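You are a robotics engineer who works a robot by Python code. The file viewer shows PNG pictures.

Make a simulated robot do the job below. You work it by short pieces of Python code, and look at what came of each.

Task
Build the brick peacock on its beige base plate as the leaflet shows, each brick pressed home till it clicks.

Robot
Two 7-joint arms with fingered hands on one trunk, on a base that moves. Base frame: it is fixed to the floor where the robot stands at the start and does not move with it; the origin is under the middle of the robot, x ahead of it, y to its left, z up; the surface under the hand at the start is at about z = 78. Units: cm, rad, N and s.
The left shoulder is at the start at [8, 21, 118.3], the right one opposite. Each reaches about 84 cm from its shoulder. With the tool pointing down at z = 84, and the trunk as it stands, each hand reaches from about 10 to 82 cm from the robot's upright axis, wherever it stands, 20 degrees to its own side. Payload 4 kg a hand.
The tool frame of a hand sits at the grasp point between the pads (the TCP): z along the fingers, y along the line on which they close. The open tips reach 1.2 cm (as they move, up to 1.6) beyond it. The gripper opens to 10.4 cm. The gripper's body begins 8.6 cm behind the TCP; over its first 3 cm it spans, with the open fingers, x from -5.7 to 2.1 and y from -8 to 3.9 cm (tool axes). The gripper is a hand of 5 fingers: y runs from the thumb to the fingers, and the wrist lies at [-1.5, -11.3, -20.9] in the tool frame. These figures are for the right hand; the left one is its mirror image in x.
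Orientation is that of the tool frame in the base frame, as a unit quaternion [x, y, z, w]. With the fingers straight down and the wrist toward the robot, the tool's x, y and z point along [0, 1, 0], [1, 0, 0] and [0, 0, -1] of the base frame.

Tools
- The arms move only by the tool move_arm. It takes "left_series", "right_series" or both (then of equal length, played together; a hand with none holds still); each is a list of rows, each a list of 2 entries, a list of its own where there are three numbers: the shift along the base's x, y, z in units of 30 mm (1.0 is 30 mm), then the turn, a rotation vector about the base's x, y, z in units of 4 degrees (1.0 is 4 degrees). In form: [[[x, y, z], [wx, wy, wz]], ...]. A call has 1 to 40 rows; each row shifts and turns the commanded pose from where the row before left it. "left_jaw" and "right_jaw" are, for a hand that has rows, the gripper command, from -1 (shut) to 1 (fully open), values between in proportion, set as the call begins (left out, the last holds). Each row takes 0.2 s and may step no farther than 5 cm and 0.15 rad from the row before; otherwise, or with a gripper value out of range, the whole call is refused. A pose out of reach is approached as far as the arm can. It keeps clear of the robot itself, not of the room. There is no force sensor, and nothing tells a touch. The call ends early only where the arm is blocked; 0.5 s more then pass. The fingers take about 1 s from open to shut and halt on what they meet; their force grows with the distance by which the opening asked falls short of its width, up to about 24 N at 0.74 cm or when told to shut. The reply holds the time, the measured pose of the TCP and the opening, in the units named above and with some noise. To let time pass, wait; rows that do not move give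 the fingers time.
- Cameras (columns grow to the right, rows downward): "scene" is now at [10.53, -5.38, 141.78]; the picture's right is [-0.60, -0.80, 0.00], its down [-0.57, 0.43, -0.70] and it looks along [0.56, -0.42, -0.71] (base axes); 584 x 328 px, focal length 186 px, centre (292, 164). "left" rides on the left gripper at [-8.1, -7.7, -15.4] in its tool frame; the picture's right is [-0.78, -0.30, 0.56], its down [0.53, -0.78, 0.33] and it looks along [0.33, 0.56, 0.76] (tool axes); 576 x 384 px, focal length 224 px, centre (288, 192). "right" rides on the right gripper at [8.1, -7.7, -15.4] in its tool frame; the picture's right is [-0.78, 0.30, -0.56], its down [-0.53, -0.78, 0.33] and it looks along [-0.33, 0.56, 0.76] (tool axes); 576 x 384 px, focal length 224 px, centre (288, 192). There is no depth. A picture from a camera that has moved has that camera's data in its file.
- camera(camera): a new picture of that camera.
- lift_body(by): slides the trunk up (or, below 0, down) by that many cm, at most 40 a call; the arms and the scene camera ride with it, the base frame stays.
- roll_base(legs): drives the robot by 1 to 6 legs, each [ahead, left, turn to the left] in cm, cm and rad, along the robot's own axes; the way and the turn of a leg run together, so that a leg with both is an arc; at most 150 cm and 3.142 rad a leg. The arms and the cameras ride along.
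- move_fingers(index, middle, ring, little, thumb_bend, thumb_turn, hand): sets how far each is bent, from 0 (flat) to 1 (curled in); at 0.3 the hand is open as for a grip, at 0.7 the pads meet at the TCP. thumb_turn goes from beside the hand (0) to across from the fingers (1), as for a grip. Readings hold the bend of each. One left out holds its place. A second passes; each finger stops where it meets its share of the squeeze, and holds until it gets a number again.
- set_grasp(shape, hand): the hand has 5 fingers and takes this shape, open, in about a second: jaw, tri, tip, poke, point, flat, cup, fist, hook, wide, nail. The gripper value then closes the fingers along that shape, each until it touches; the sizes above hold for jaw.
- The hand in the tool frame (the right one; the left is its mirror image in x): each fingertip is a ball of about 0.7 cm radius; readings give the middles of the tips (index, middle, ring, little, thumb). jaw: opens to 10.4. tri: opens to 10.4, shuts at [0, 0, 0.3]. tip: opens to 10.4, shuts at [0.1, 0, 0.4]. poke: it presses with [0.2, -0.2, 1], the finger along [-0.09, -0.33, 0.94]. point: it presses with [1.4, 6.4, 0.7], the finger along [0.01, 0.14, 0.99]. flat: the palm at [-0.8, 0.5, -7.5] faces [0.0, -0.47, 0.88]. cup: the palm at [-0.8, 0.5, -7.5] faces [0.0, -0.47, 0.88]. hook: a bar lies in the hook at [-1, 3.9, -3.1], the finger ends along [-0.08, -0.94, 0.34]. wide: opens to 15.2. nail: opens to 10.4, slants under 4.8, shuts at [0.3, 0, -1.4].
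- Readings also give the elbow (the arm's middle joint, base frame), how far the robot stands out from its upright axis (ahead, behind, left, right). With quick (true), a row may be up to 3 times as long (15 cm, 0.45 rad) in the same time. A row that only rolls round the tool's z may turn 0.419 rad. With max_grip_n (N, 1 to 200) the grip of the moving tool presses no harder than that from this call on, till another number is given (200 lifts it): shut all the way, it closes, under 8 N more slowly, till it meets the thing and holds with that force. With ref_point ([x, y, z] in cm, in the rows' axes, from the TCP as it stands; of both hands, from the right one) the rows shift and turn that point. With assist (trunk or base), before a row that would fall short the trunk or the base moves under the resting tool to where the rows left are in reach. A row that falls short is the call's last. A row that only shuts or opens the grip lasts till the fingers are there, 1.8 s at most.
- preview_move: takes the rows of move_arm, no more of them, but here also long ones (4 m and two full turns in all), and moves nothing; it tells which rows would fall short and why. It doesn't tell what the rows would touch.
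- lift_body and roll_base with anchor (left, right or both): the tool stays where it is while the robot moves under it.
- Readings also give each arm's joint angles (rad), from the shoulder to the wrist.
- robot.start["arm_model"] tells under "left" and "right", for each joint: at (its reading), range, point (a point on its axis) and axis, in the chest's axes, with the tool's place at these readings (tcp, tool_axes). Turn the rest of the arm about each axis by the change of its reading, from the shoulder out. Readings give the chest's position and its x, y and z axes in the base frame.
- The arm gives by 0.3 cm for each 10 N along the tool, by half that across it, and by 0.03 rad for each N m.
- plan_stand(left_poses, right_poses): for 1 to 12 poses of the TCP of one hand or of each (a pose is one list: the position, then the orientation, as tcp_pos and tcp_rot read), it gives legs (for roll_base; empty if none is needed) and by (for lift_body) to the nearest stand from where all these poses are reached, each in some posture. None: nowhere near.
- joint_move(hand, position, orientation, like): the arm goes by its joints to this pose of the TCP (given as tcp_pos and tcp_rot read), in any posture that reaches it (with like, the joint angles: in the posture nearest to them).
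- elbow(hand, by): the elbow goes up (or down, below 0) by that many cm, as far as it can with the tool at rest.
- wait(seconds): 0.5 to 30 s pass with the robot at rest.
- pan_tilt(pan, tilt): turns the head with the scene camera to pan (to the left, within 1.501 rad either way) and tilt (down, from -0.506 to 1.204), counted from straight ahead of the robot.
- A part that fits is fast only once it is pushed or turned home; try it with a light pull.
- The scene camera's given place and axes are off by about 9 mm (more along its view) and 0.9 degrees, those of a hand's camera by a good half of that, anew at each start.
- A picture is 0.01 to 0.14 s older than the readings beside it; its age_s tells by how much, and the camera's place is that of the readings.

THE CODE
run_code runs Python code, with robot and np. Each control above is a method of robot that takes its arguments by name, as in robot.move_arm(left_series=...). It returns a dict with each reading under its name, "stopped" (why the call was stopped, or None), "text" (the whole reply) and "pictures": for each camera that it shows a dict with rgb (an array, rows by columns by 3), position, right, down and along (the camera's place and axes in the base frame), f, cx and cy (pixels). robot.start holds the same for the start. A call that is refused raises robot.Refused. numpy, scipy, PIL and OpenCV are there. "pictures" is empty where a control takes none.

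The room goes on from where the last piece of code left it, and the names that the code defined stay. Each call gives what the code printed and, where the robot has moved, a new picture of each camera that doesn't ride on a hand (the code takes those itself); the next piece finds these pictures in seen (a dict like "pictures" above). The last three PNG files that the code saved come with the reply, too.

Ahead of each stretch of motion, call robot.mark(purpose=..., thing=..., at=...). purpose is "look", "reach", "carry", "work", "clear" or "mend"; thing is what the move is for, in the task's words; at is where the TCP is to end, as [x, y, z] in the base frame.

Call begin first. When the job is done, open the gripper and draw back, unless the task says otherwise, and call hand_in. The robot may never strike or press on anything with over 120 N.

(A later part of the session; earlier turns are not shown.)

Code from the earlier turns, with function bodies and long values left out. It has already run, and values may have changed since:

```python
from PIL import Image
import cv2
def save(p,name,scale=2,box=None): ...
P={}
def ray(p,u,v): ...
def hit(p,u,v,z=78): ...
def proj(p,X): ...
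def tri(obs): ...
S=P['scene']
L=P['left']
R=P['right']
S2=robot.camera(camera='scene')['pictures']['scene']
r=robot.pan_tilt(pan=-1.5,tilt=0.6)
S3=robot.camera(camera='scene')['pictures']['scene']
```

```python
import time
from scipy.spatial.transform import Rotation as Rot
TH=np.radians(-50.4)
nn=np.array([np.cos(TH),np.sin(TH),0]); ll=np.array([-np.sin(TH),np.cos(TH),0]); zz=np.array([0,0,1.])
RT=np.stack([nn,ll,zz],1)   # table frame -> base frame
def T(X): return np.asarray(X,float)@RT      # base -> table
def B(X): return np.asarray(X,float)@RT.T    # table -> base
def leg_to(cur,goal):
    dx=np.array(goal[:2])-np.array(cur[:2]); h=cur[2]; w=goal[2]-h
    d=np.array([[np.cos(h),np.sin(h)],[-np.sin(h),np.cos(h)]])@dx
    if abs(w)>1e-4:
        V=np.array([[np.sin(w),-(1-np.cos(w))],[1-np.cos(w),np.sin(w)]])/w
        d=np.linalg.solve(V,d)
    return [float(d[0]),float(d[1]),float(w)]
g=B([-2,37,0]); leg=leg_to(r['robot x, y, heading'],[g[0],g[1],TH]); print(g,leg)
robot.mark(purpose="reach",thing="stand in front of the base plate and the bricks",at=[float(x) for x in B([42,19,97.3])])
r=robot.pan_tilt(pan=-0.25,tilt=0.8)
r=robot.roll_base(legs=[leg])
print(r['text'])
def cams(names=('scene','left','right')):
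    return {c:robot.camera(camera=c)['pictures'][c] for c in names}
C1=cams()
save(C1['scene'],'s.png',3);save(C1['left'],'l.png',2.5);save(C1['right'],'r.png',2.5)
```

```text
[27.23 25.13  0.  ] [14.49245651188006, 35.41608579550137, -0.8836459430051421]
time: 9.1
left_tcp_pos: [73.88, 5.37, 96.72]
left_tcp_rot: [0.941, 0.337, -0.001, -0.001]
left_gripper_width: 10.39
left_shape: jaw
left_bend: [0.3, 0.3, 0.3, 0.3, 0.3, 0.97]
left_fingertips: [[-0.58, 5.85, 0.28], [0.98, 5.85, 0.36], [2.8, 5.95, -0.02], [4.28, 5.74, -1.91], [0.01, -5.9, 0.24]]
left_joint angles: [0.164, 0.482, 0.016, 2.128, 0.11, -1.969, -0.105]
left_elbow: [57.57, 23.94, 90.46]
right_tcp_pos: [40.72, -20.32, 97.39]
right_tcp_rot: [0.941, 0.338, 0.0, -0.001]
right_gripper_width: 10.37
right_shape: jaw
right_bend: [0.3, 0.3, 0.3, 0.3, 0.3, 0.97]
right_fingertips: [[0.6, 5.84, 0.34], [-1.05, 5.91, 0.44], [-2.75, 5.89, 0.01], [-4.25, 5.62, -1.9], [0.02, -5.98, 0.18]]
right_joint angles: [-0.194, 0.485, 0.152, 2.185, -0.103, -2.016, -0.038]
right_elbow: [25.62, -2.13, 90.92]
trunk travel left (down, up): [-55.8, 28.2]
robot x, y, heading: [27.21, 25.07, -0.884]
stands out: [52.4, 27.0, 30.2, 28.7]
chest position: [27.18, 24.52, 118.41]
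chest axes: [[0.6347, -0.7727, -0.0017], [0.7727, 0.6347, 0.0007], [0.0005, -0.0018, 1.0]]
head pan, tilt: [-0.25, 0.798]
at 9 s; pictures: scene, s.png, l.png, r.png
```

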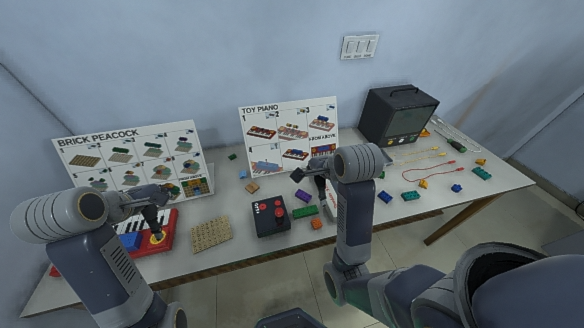

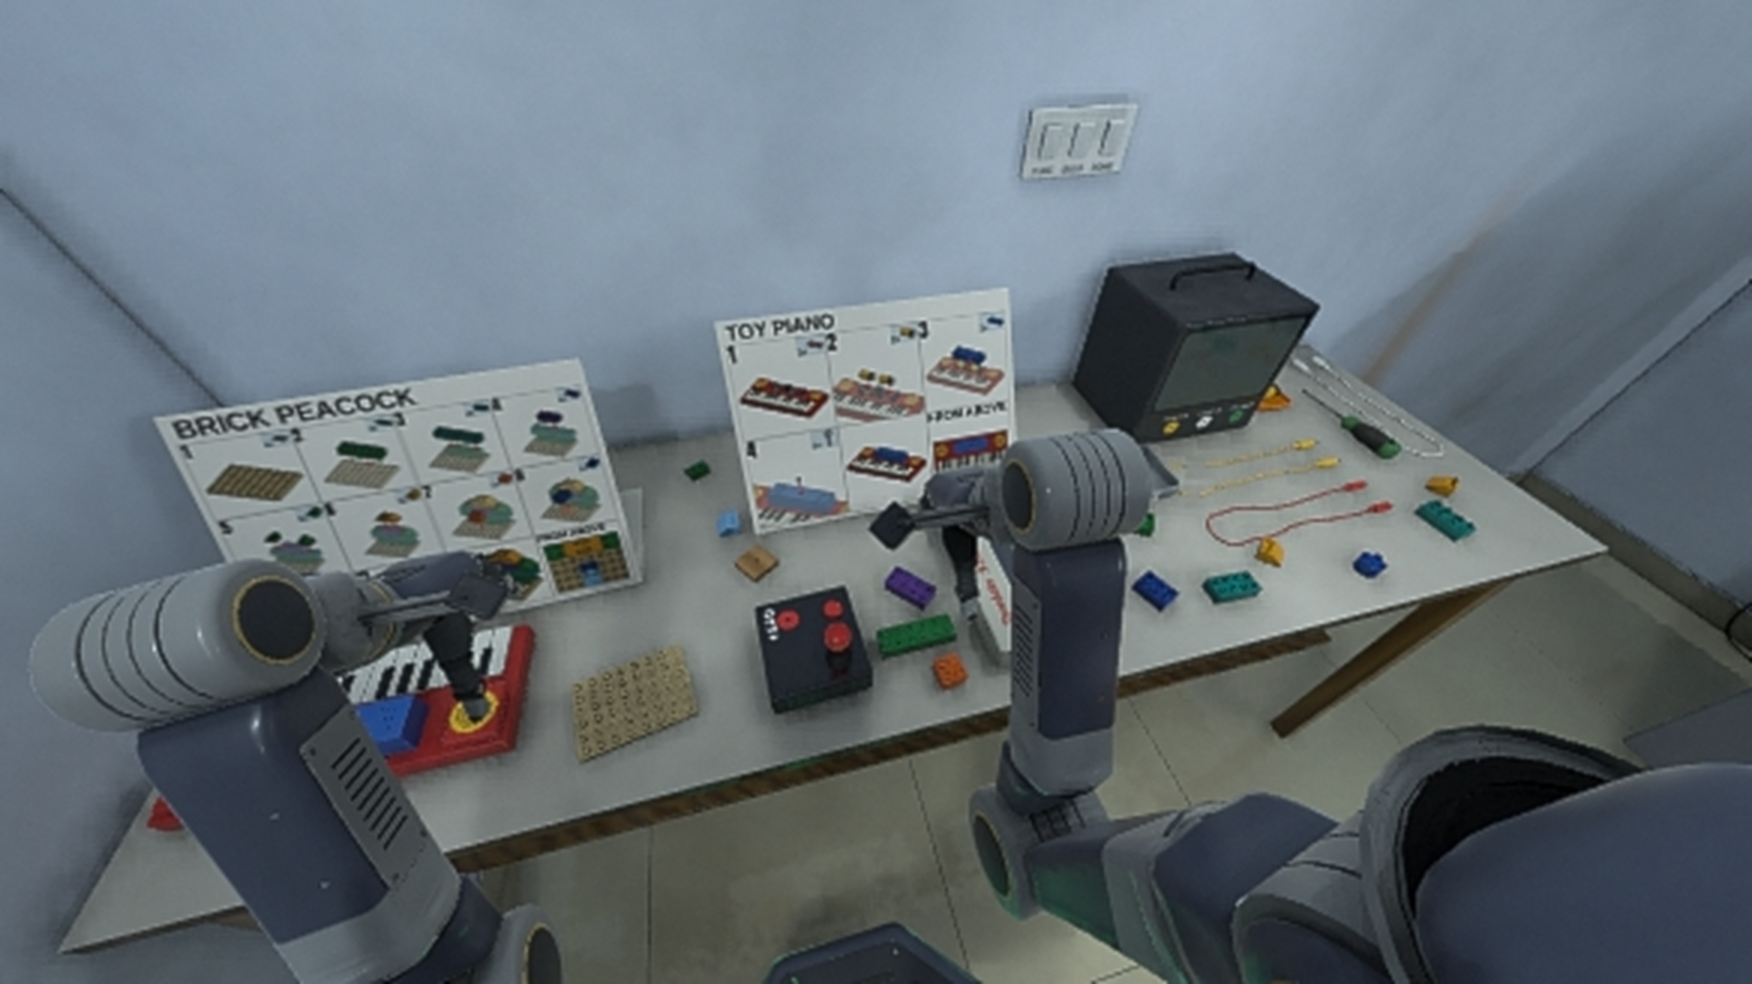

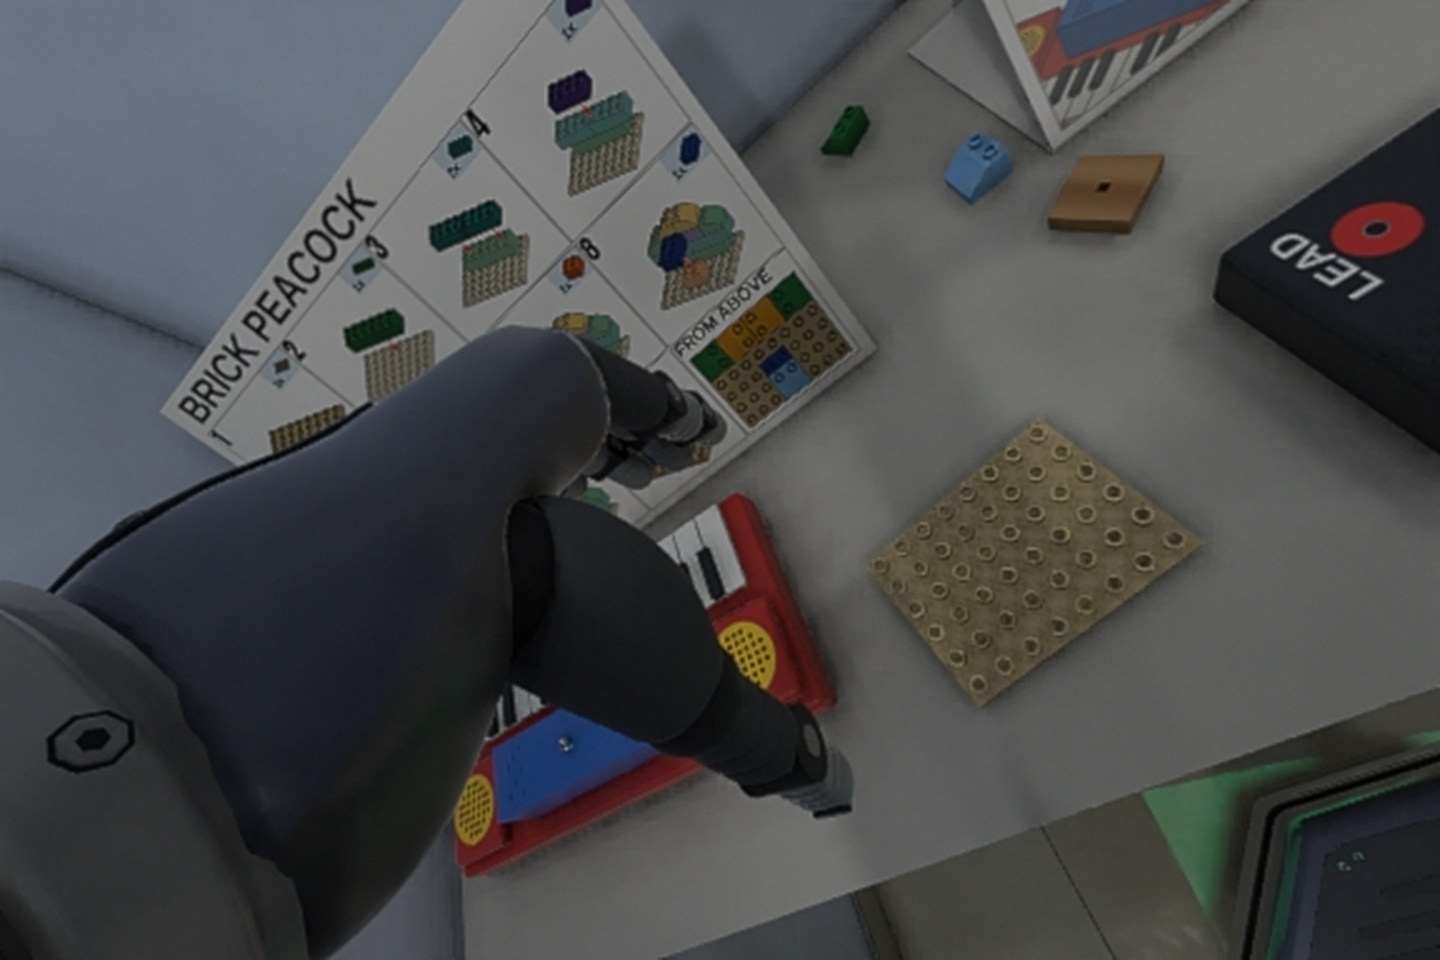

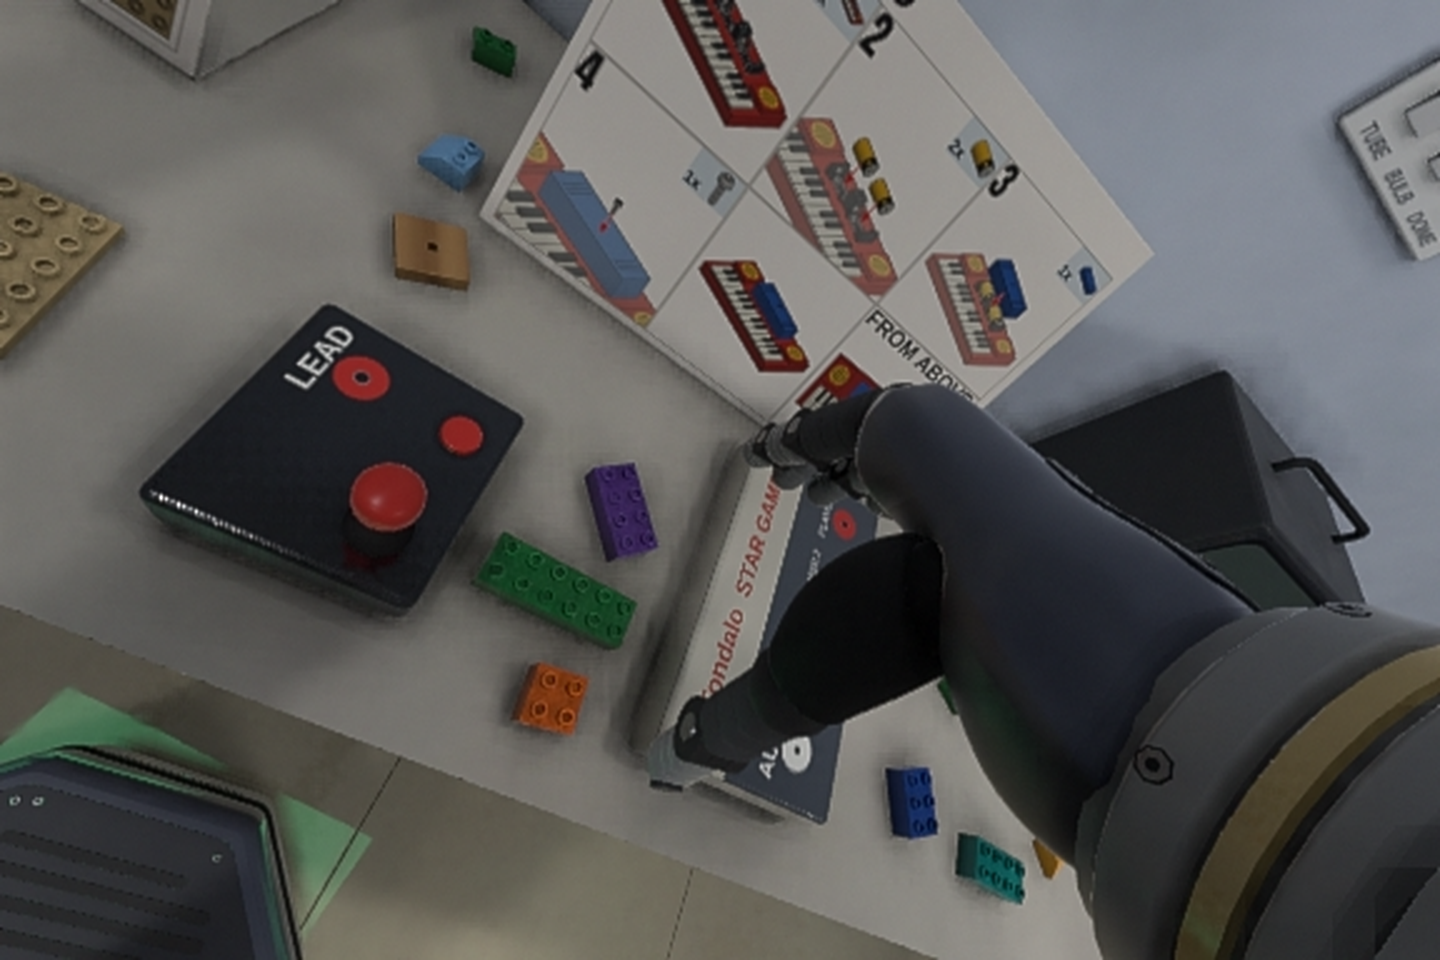

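```python
def avg(c,n=6):
    ps=[robot.camera(camera=c)['pictures'][c] for i in range(n)]
    p=dict(ps[-1]); p['rgb']=np.mean([q['rgb'].astype(float) for q in ps],0)
    for k in ['position','right','down','along']: p[k]=np.mean([q[k] for q in ps],0)
    p['sd']=np.std([q['position'] for q in ps],0)
    return p
def enh(a,g=0.7,gain=1.3):
    return np.clip(255*((np.asarray(a,float)/255*gain).clip(0,1))**g,0,255).astype(np.uint8)
L1=avg('left',10);S1=avg('scene',10);R1=avg('right',10)
print(L1['sd'],S1['sd'])
# leaflet corners in the scene picture
sc=np.array([[155,417],[579,359],[642,581],[263,655]])/3
print(hit(L1,876/2.5,348/2.5),hit(S1,642/3,581/3))
tl=tri([(L1,162/2.5,411/2.5),(S1,155/3,417/3),(S,384/3,273/3),(S2,1416/3,428/3)]);print(tl)
br=tri([(L1,876/2.5,348/2.5),(S1,642/3,581/3),(S,642/3,502/3),(R,553/2,204/2),(R1,196/2.5,77/2.5)]);print(br)
tr=tri([(S1,579/3,359/3),(S,640/3,302/3),(R,823/2,48/2),(S2,1752/3,648/3)]);print(tr)
TL,BR,TR=tl[0],br[0],tr[0]; BL=TL+BR-TR
print(T(TL),T(TR),T(BR),T(BL))
def rect(p,TL,TR,BL,W=1600,H=1100,sub=None):
    a,b=np.meshgrid(np.linspace(0,1,W),np.linspace(0,1,H))
    if sub: a=sub[0]+a*(sub[2]-sub[0]); b=sub[1]+b*(sub[3]-sub[1])
    X=TL+a[...,None]*(TR-TL)+b[...,None]*(BL-TL)
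    uv=proj(p,X.reshape(-1,3)).reshape(H,W,2).astype(np.float32)-0.5
    return cv2.remap(np.asarray(p['rgb'],np.float32),uv[...,0],uv[...,1],cv2.INTER_LANCZOS4)
Image.fromarray(enh(rect(L1,TL,TR,BL),0.75,1.7)).save('l.png')
Image.fromarray(enh(rect(S1,TL,TR,BL),0.8,1.2)).save('s.png')
save(dict(rgb=enh(S1['rgb'])),'s2.png',8,(360,140,540,230))
```

```text
[0. 0. 0.] [0. 0. 0.]
[ 79.42 -14.55  78.  ] [ 81.05 -12.8   78.  ]
(array([119.15,   3.94, 105.27]), [array([-1.5,  3.4]), array([3.5, 1. ]), array([1. , 0.7]), array([ 1.5, -2. ])])
(array([ 79.23, -13.27,  79.41]), [array([-3.3,  2.4]), array([ 3.2, -1.3]), array([ 2.5, -0.4]), array([-2.3, -1.4]), array([-12. ,  -6.4])])
(array([ 90.24, -24.02, 104.07]), [array([1. , 0.5]), array([1.4, 0.4]), array([-3.6, -2.6]), array([ 2.9, -1.9])])
[ 72.91  94.31 105.27] [ 76.03  54.22 104.07] [60.73 52.59 79.41] [57.62 92.69 80.61]
at 9 s; pictures: l.png, s.png, s2.png
```

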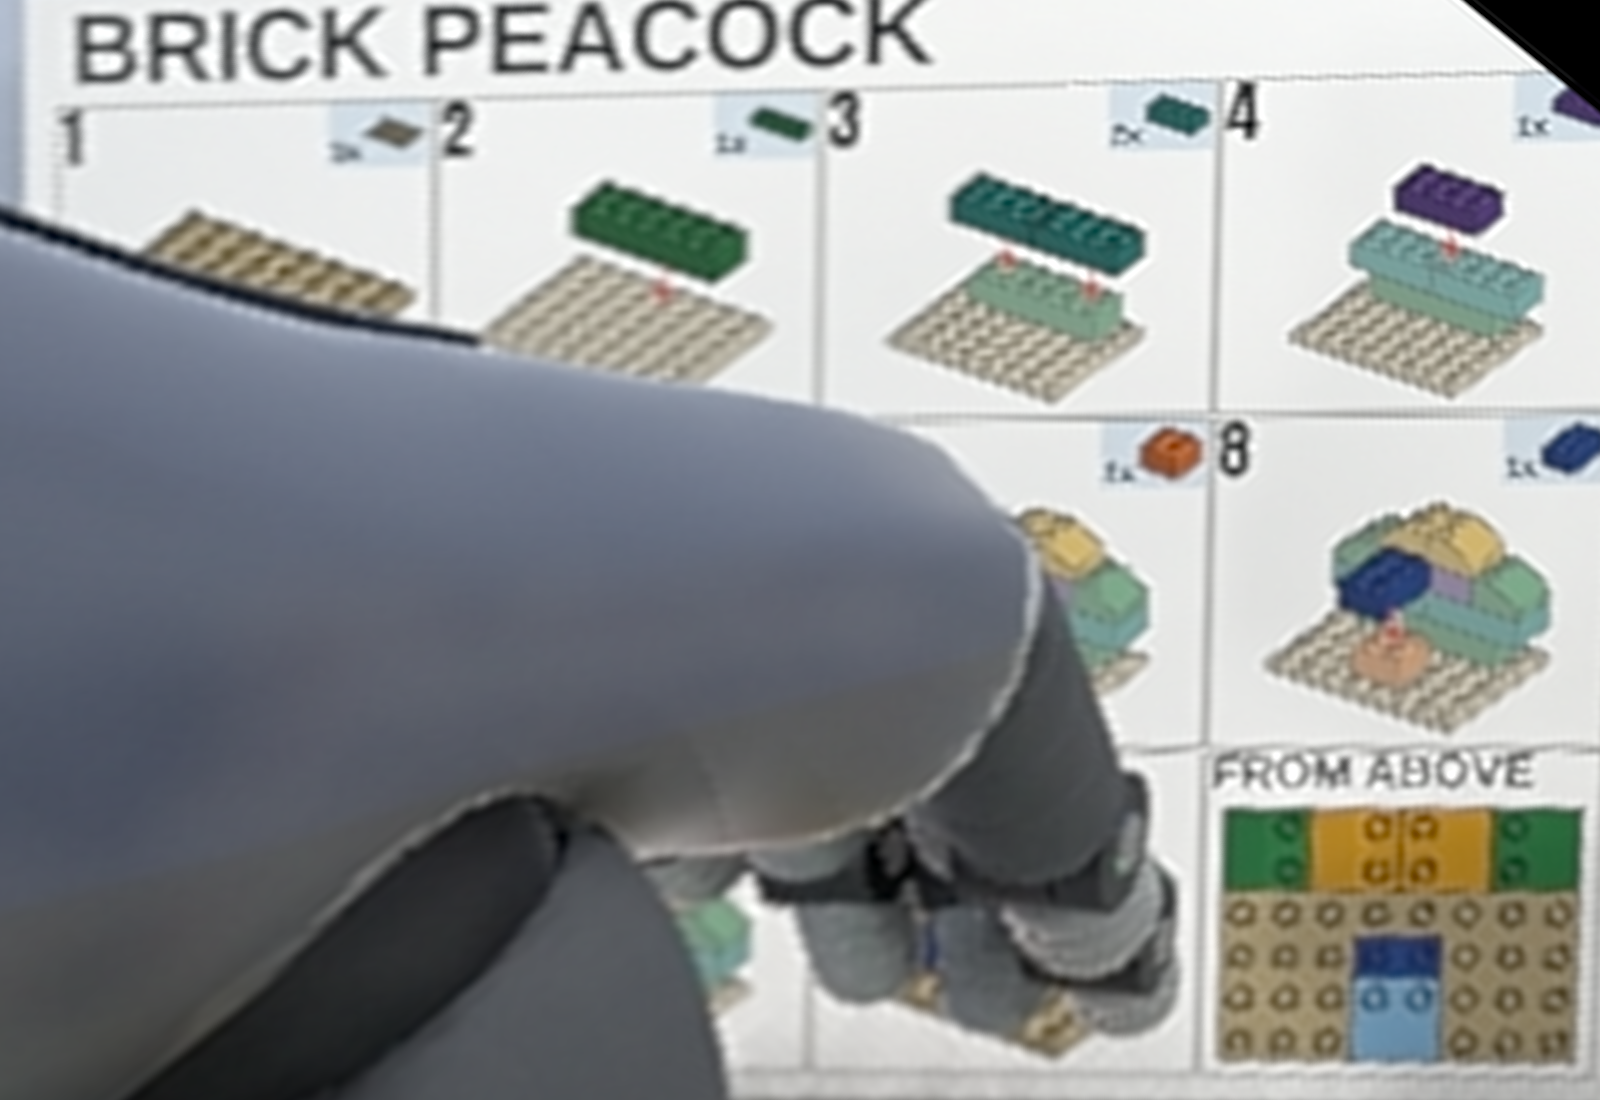

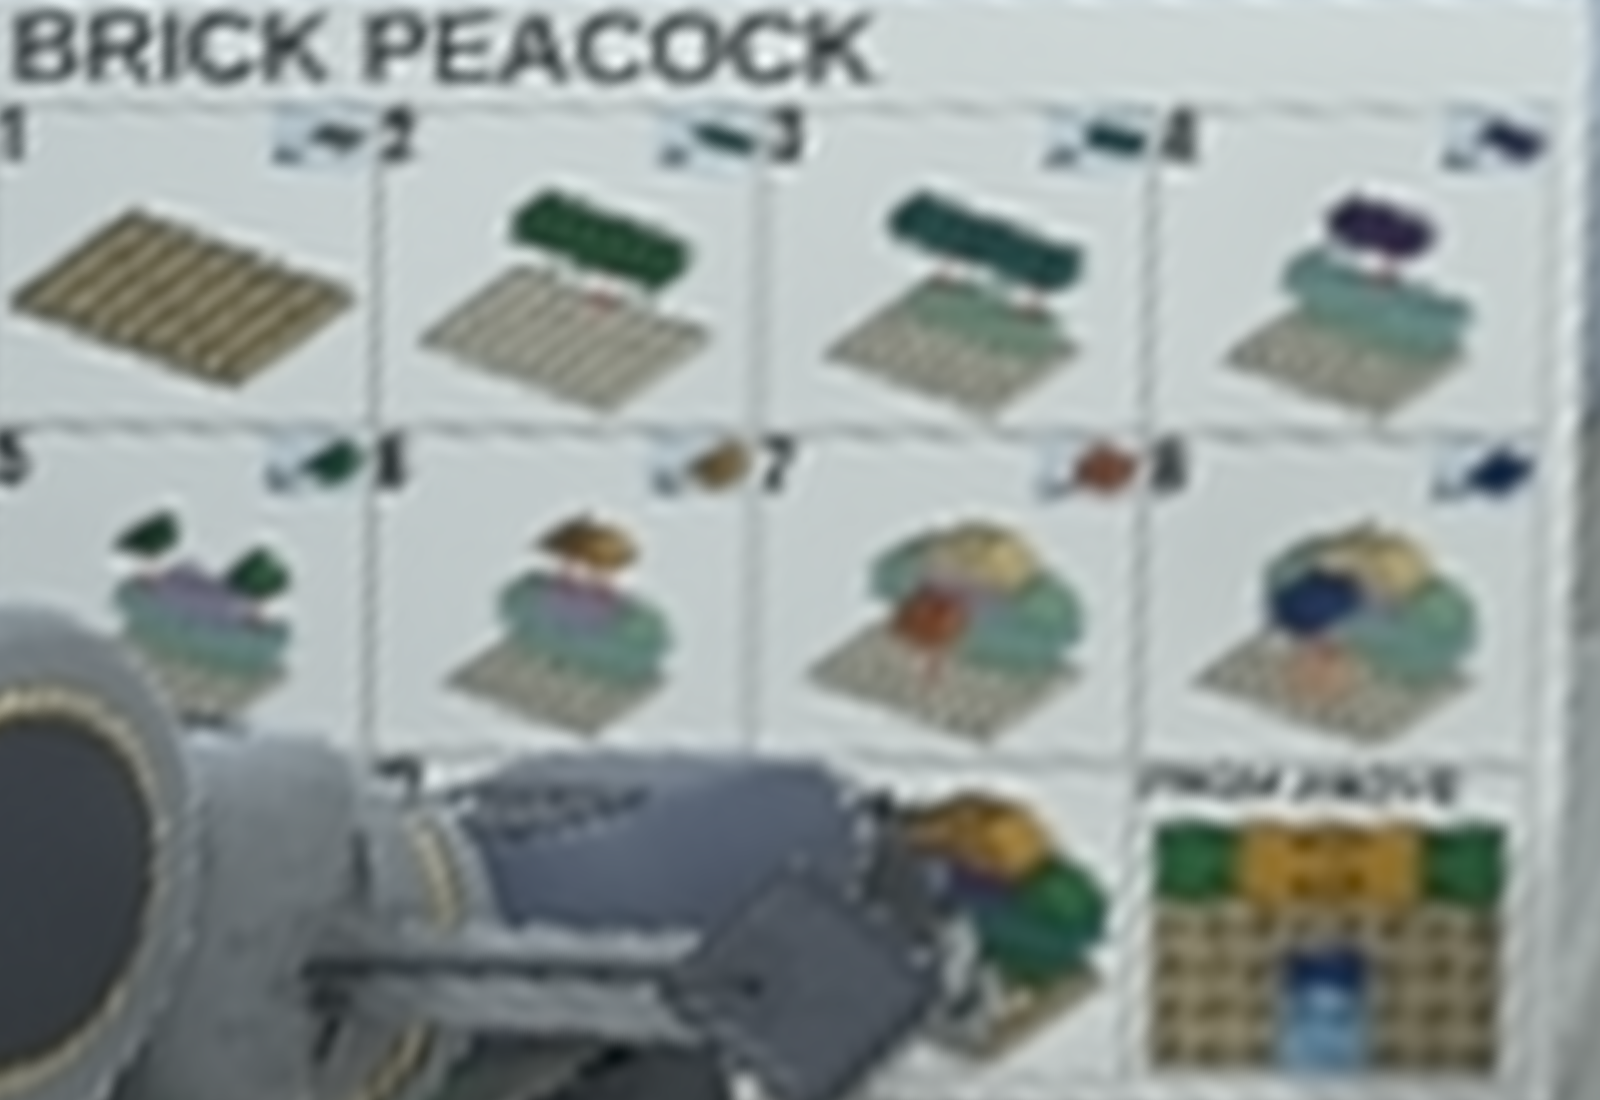

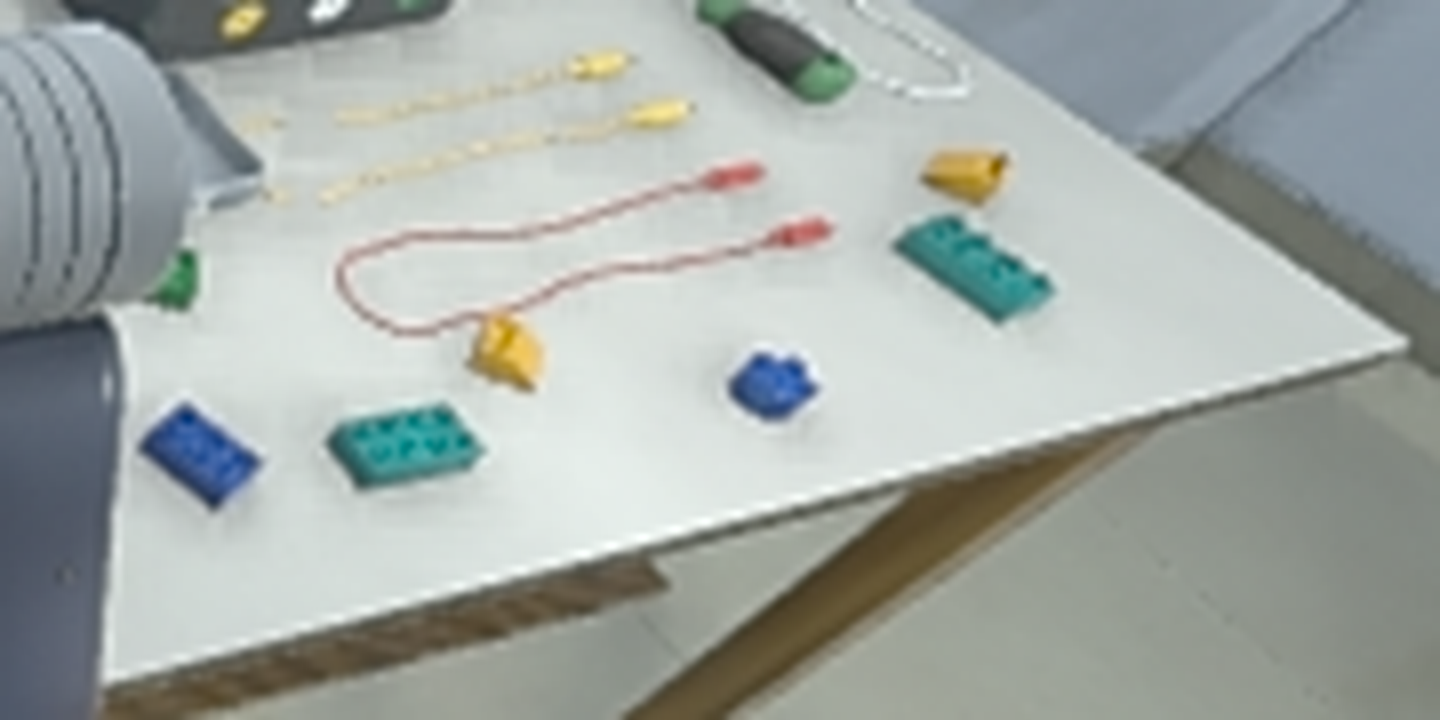

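```python
pts=dict(green26=(917,634),orange=(950,671),purple=(910,586),lblue=(728,523),gsA=(697,470),gsB=(1146,524),blue23=(1154,589),tealA=(1232,586),yA=(1270,551),blueR=(1370,564),tealB=(1446,519),yB=(1443,485),plate=(635,703),red=(163,815),tan=(756,562))
for n,(u,v) in pts.items(): print(n,T(hit(S1,u/3,v/3,79.2)))
print(T(hit(S1,1606/3,549/3)),T(hit(S1,60/3,951/3)))
print('R1')
for n,(u,v) in dict(green26=(556,590),orange=(553,698),purple=(621,511),lblue=(452,161),gsA=(494,51),blue23=(912,802),tealA=(991,866)).items(): print(n,T(hit(R1,u/2.5,v/2.5,79.2)))
save(dict(rgb=enh(R1['rgb'],0.7,1.6)),'r.png',8,(170,160,330,320))
save(dict(rgb=enh(L1['rgb'],0.7,1.8)),'l.png',8,(330,150,500,300))
save(dict(rgb=enh(L1['rgb'],0.7,1.8)),'l2.png',12,(310,25,430,100))
```

```text
green26 [43.63 20.38 79.2 ]
orange [37.95 18.05 79.2 ]
purple [50.73 19.13 79.2 ]
lblue [68.15 41.93 79.2 ]
gsA [80.93 45.99 79.2 ]
gsB [ 52.52 -17.77  79.2 ]
blue23 [ 42.14 -12.22  79.2 ]
tealA [ 39.95 -22.61  79.2 ]
yA [ 43.69 -31.83  79.2 ]
blueR [ 38.3  -43.58  79.2 ]
tealB [ 42.23 -61.53  79.2 ]
yB [ 47.99 -67.76  79.2 ]
plate [43.27 54.14 79.2 ]
red [43.15 99.31 79.2 ]
tan [59.91 38.68 79.2 ]
[ 32.51 -80.33  78.  ] [ 33.29 102.82  78.  ]
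R1
green26 [44.81 19.29 79.2 ]
orange [39.31 16.63 79.2 ]
purple [51.67 17.79 79.2 ]
lblue [68.48 40.06 79.2 ]
gsA [81.55 44.16 79.2 ]
blue23 [ 43.22 -13.44  79.2 ]
tealA [ 41.51 -23.57  79.2 ]
at 9 s; pictures: r.png, l.png, l2.png
```

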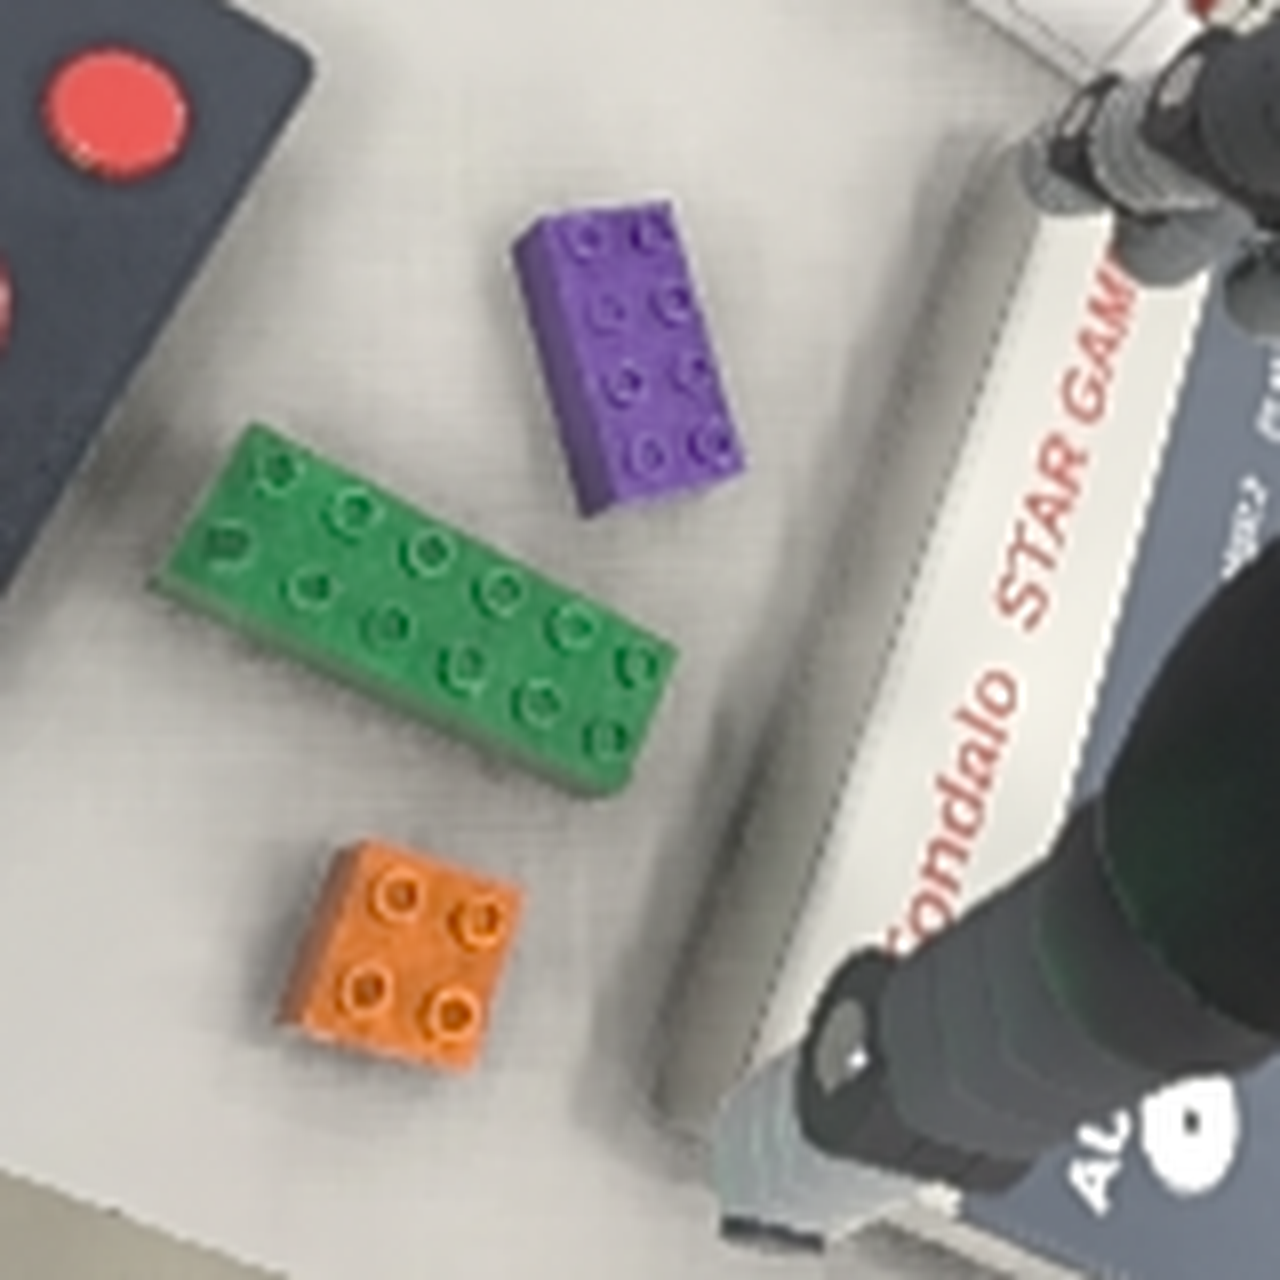

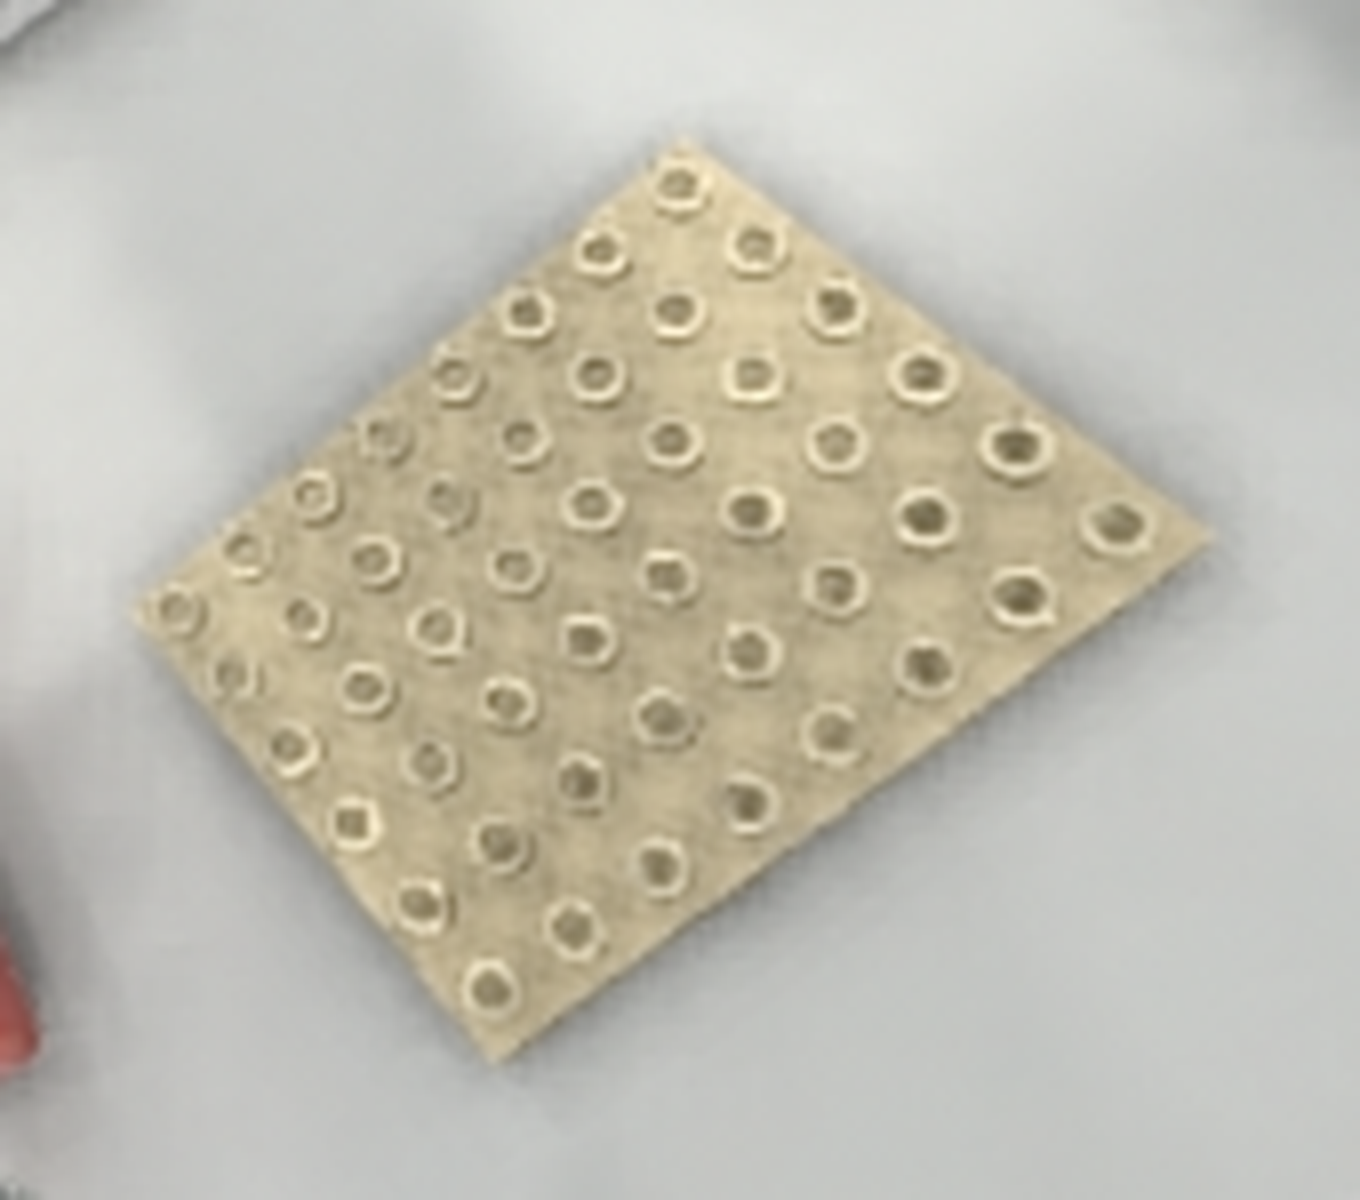

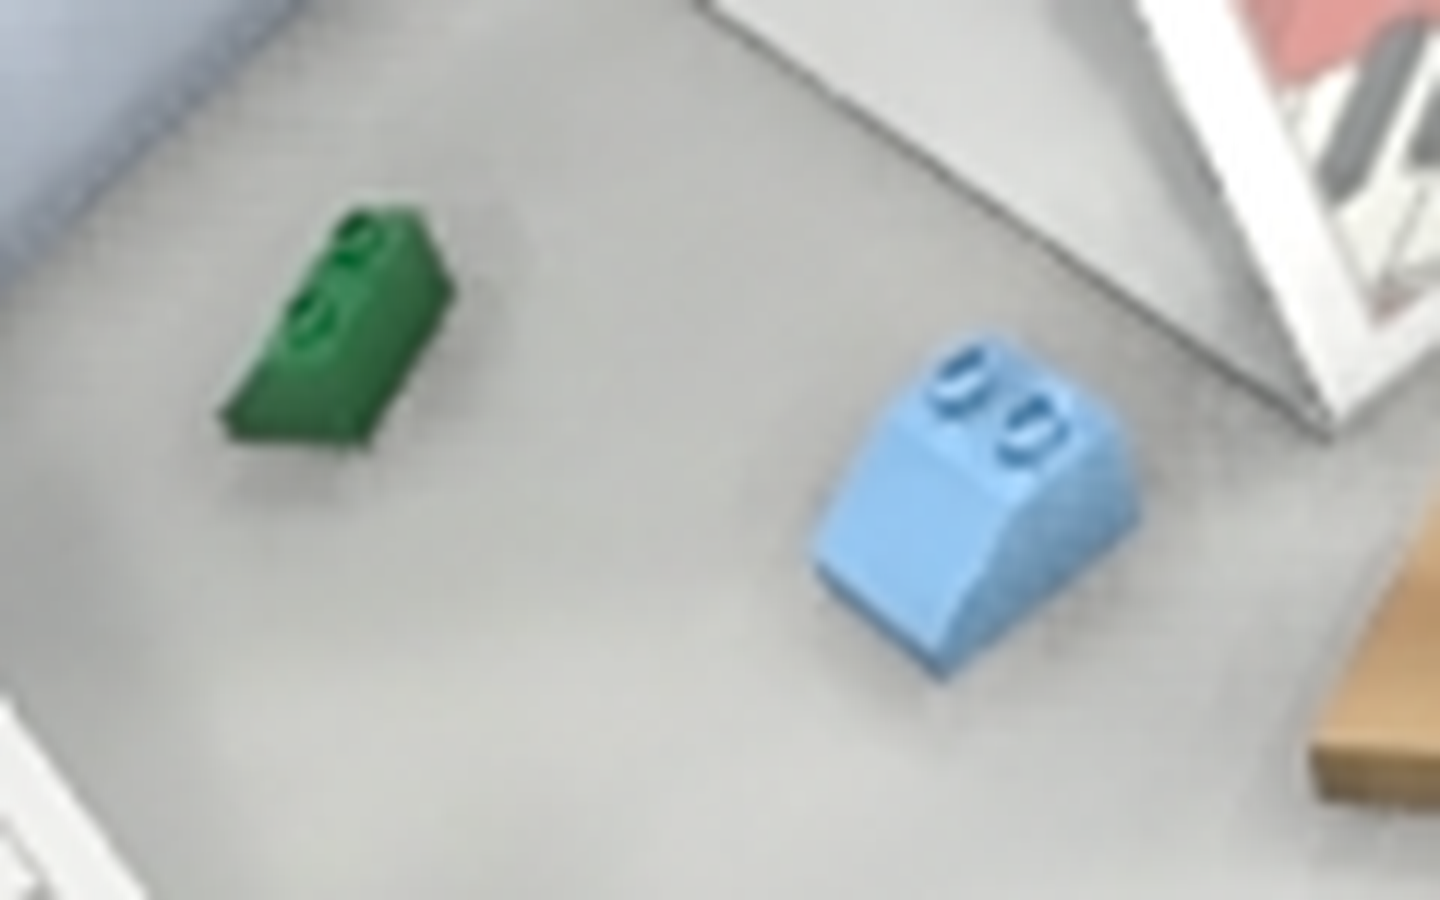

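```python
import shutil,os
print(shutil.which('gcc'),shutil.which('cc'),os.cpu_count())
from scipy.optimize import least_squares
from scipy import ndimage as ndi
g8=[[(180,610),(245,552),(315,496),(385,437),(456,375),(528,312),(603,251),(681,184)],
[(233,675),(306,618),(375,560),(448,502),(523,439),(598,375),(677,309),(755,244)],
[(292,748),(366,688),(438,628),(516,567),(593,505),(673,441),(752,374),(836,306)],
[(355,823),(432,763),(509,703),(586,640),(667,577),(752,512),(836,443),(924,374)],
[(423,904),(503,845),(582,783),(663,717),(750,652),(835,586),(927,517),(1018,446)],
[(492,988),(574,928),(660,866),(747,802),(833,733),(927,665),(1022,597),(1120,523)]]
uv=np.array(g8).reshape(-1,2)/8+[330,150]
loc=np.array([[(c-3.5)*1.6,(2.5-r_)*1.6,0] for r_ in range(6) for c in range(8)])
def f(x): return (proj(L1,Rot.from_rotvec(x[3:]).apply(loc)+x[:3])-uv).ravel()
s=least_squares(f,[70,0,79,0,0,np.radians(-130)])
print(s.x,T(s.x[:3]),Rot.from_rotvec(s.x[3:]).as_euler('ZYX',degrees=True),np.std(s.fun))
print(s.fun.reshape(6,8,2)[...,0]);print(s.fun.reshape(6,8,2)[...,1])
```

```text
None None 2
[68.5  -0.54 79.84 -0.02 -0.01 -2.26] [44.08 52.43 79.84] [-129.47   -1.03   -0.05] 0.12620743862103237
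[[ 0.02  0.2  -0.05 -0.1  -0.07  0.05  0.01 -0.17]
 [ 0.27 -0.22  0.01 -0.05 -0.14 -0.01 -0.13  0.11]
 [ 0.19 -0.05  0.17 -0.12 -0.05 -0.11  0.21  0.17]
 [ 0.09 -0.14 -0.13  0.12  0.14 -0.08  0.1   0.07]
 [-0.13 -0.31 -0.11  0.11 -0.14  0.15 -0.14  0.01]
 [ 0.11  0.14 -0.06 -0.08  0.32  0.04 -0.04 -0.16]]
[[-0.09  0.1  -0.12 -0.14  0.05  0.18 -0.13  0.12]
 [ 0.15  0.1  -0.   -0.28 -0.11 -0.01  0.14 -0.03]
 [-0.09  0.11  0.13  0.09 -0.01 -0.06  0.05  0.07]
 [-0.02  0.07 -0.04  0.04 -0.09 -0.18  0.01 -0.02]
 [-0.06 -0.22 -0.21  0.11  0.08 -0.05 -0.03  0.  ]
 [ 0.22  0.06 -0.05 -0.13  0.19  0.15 -0.13  0.08]]
at 9 s; pictures: none, as the robot has not moved
```

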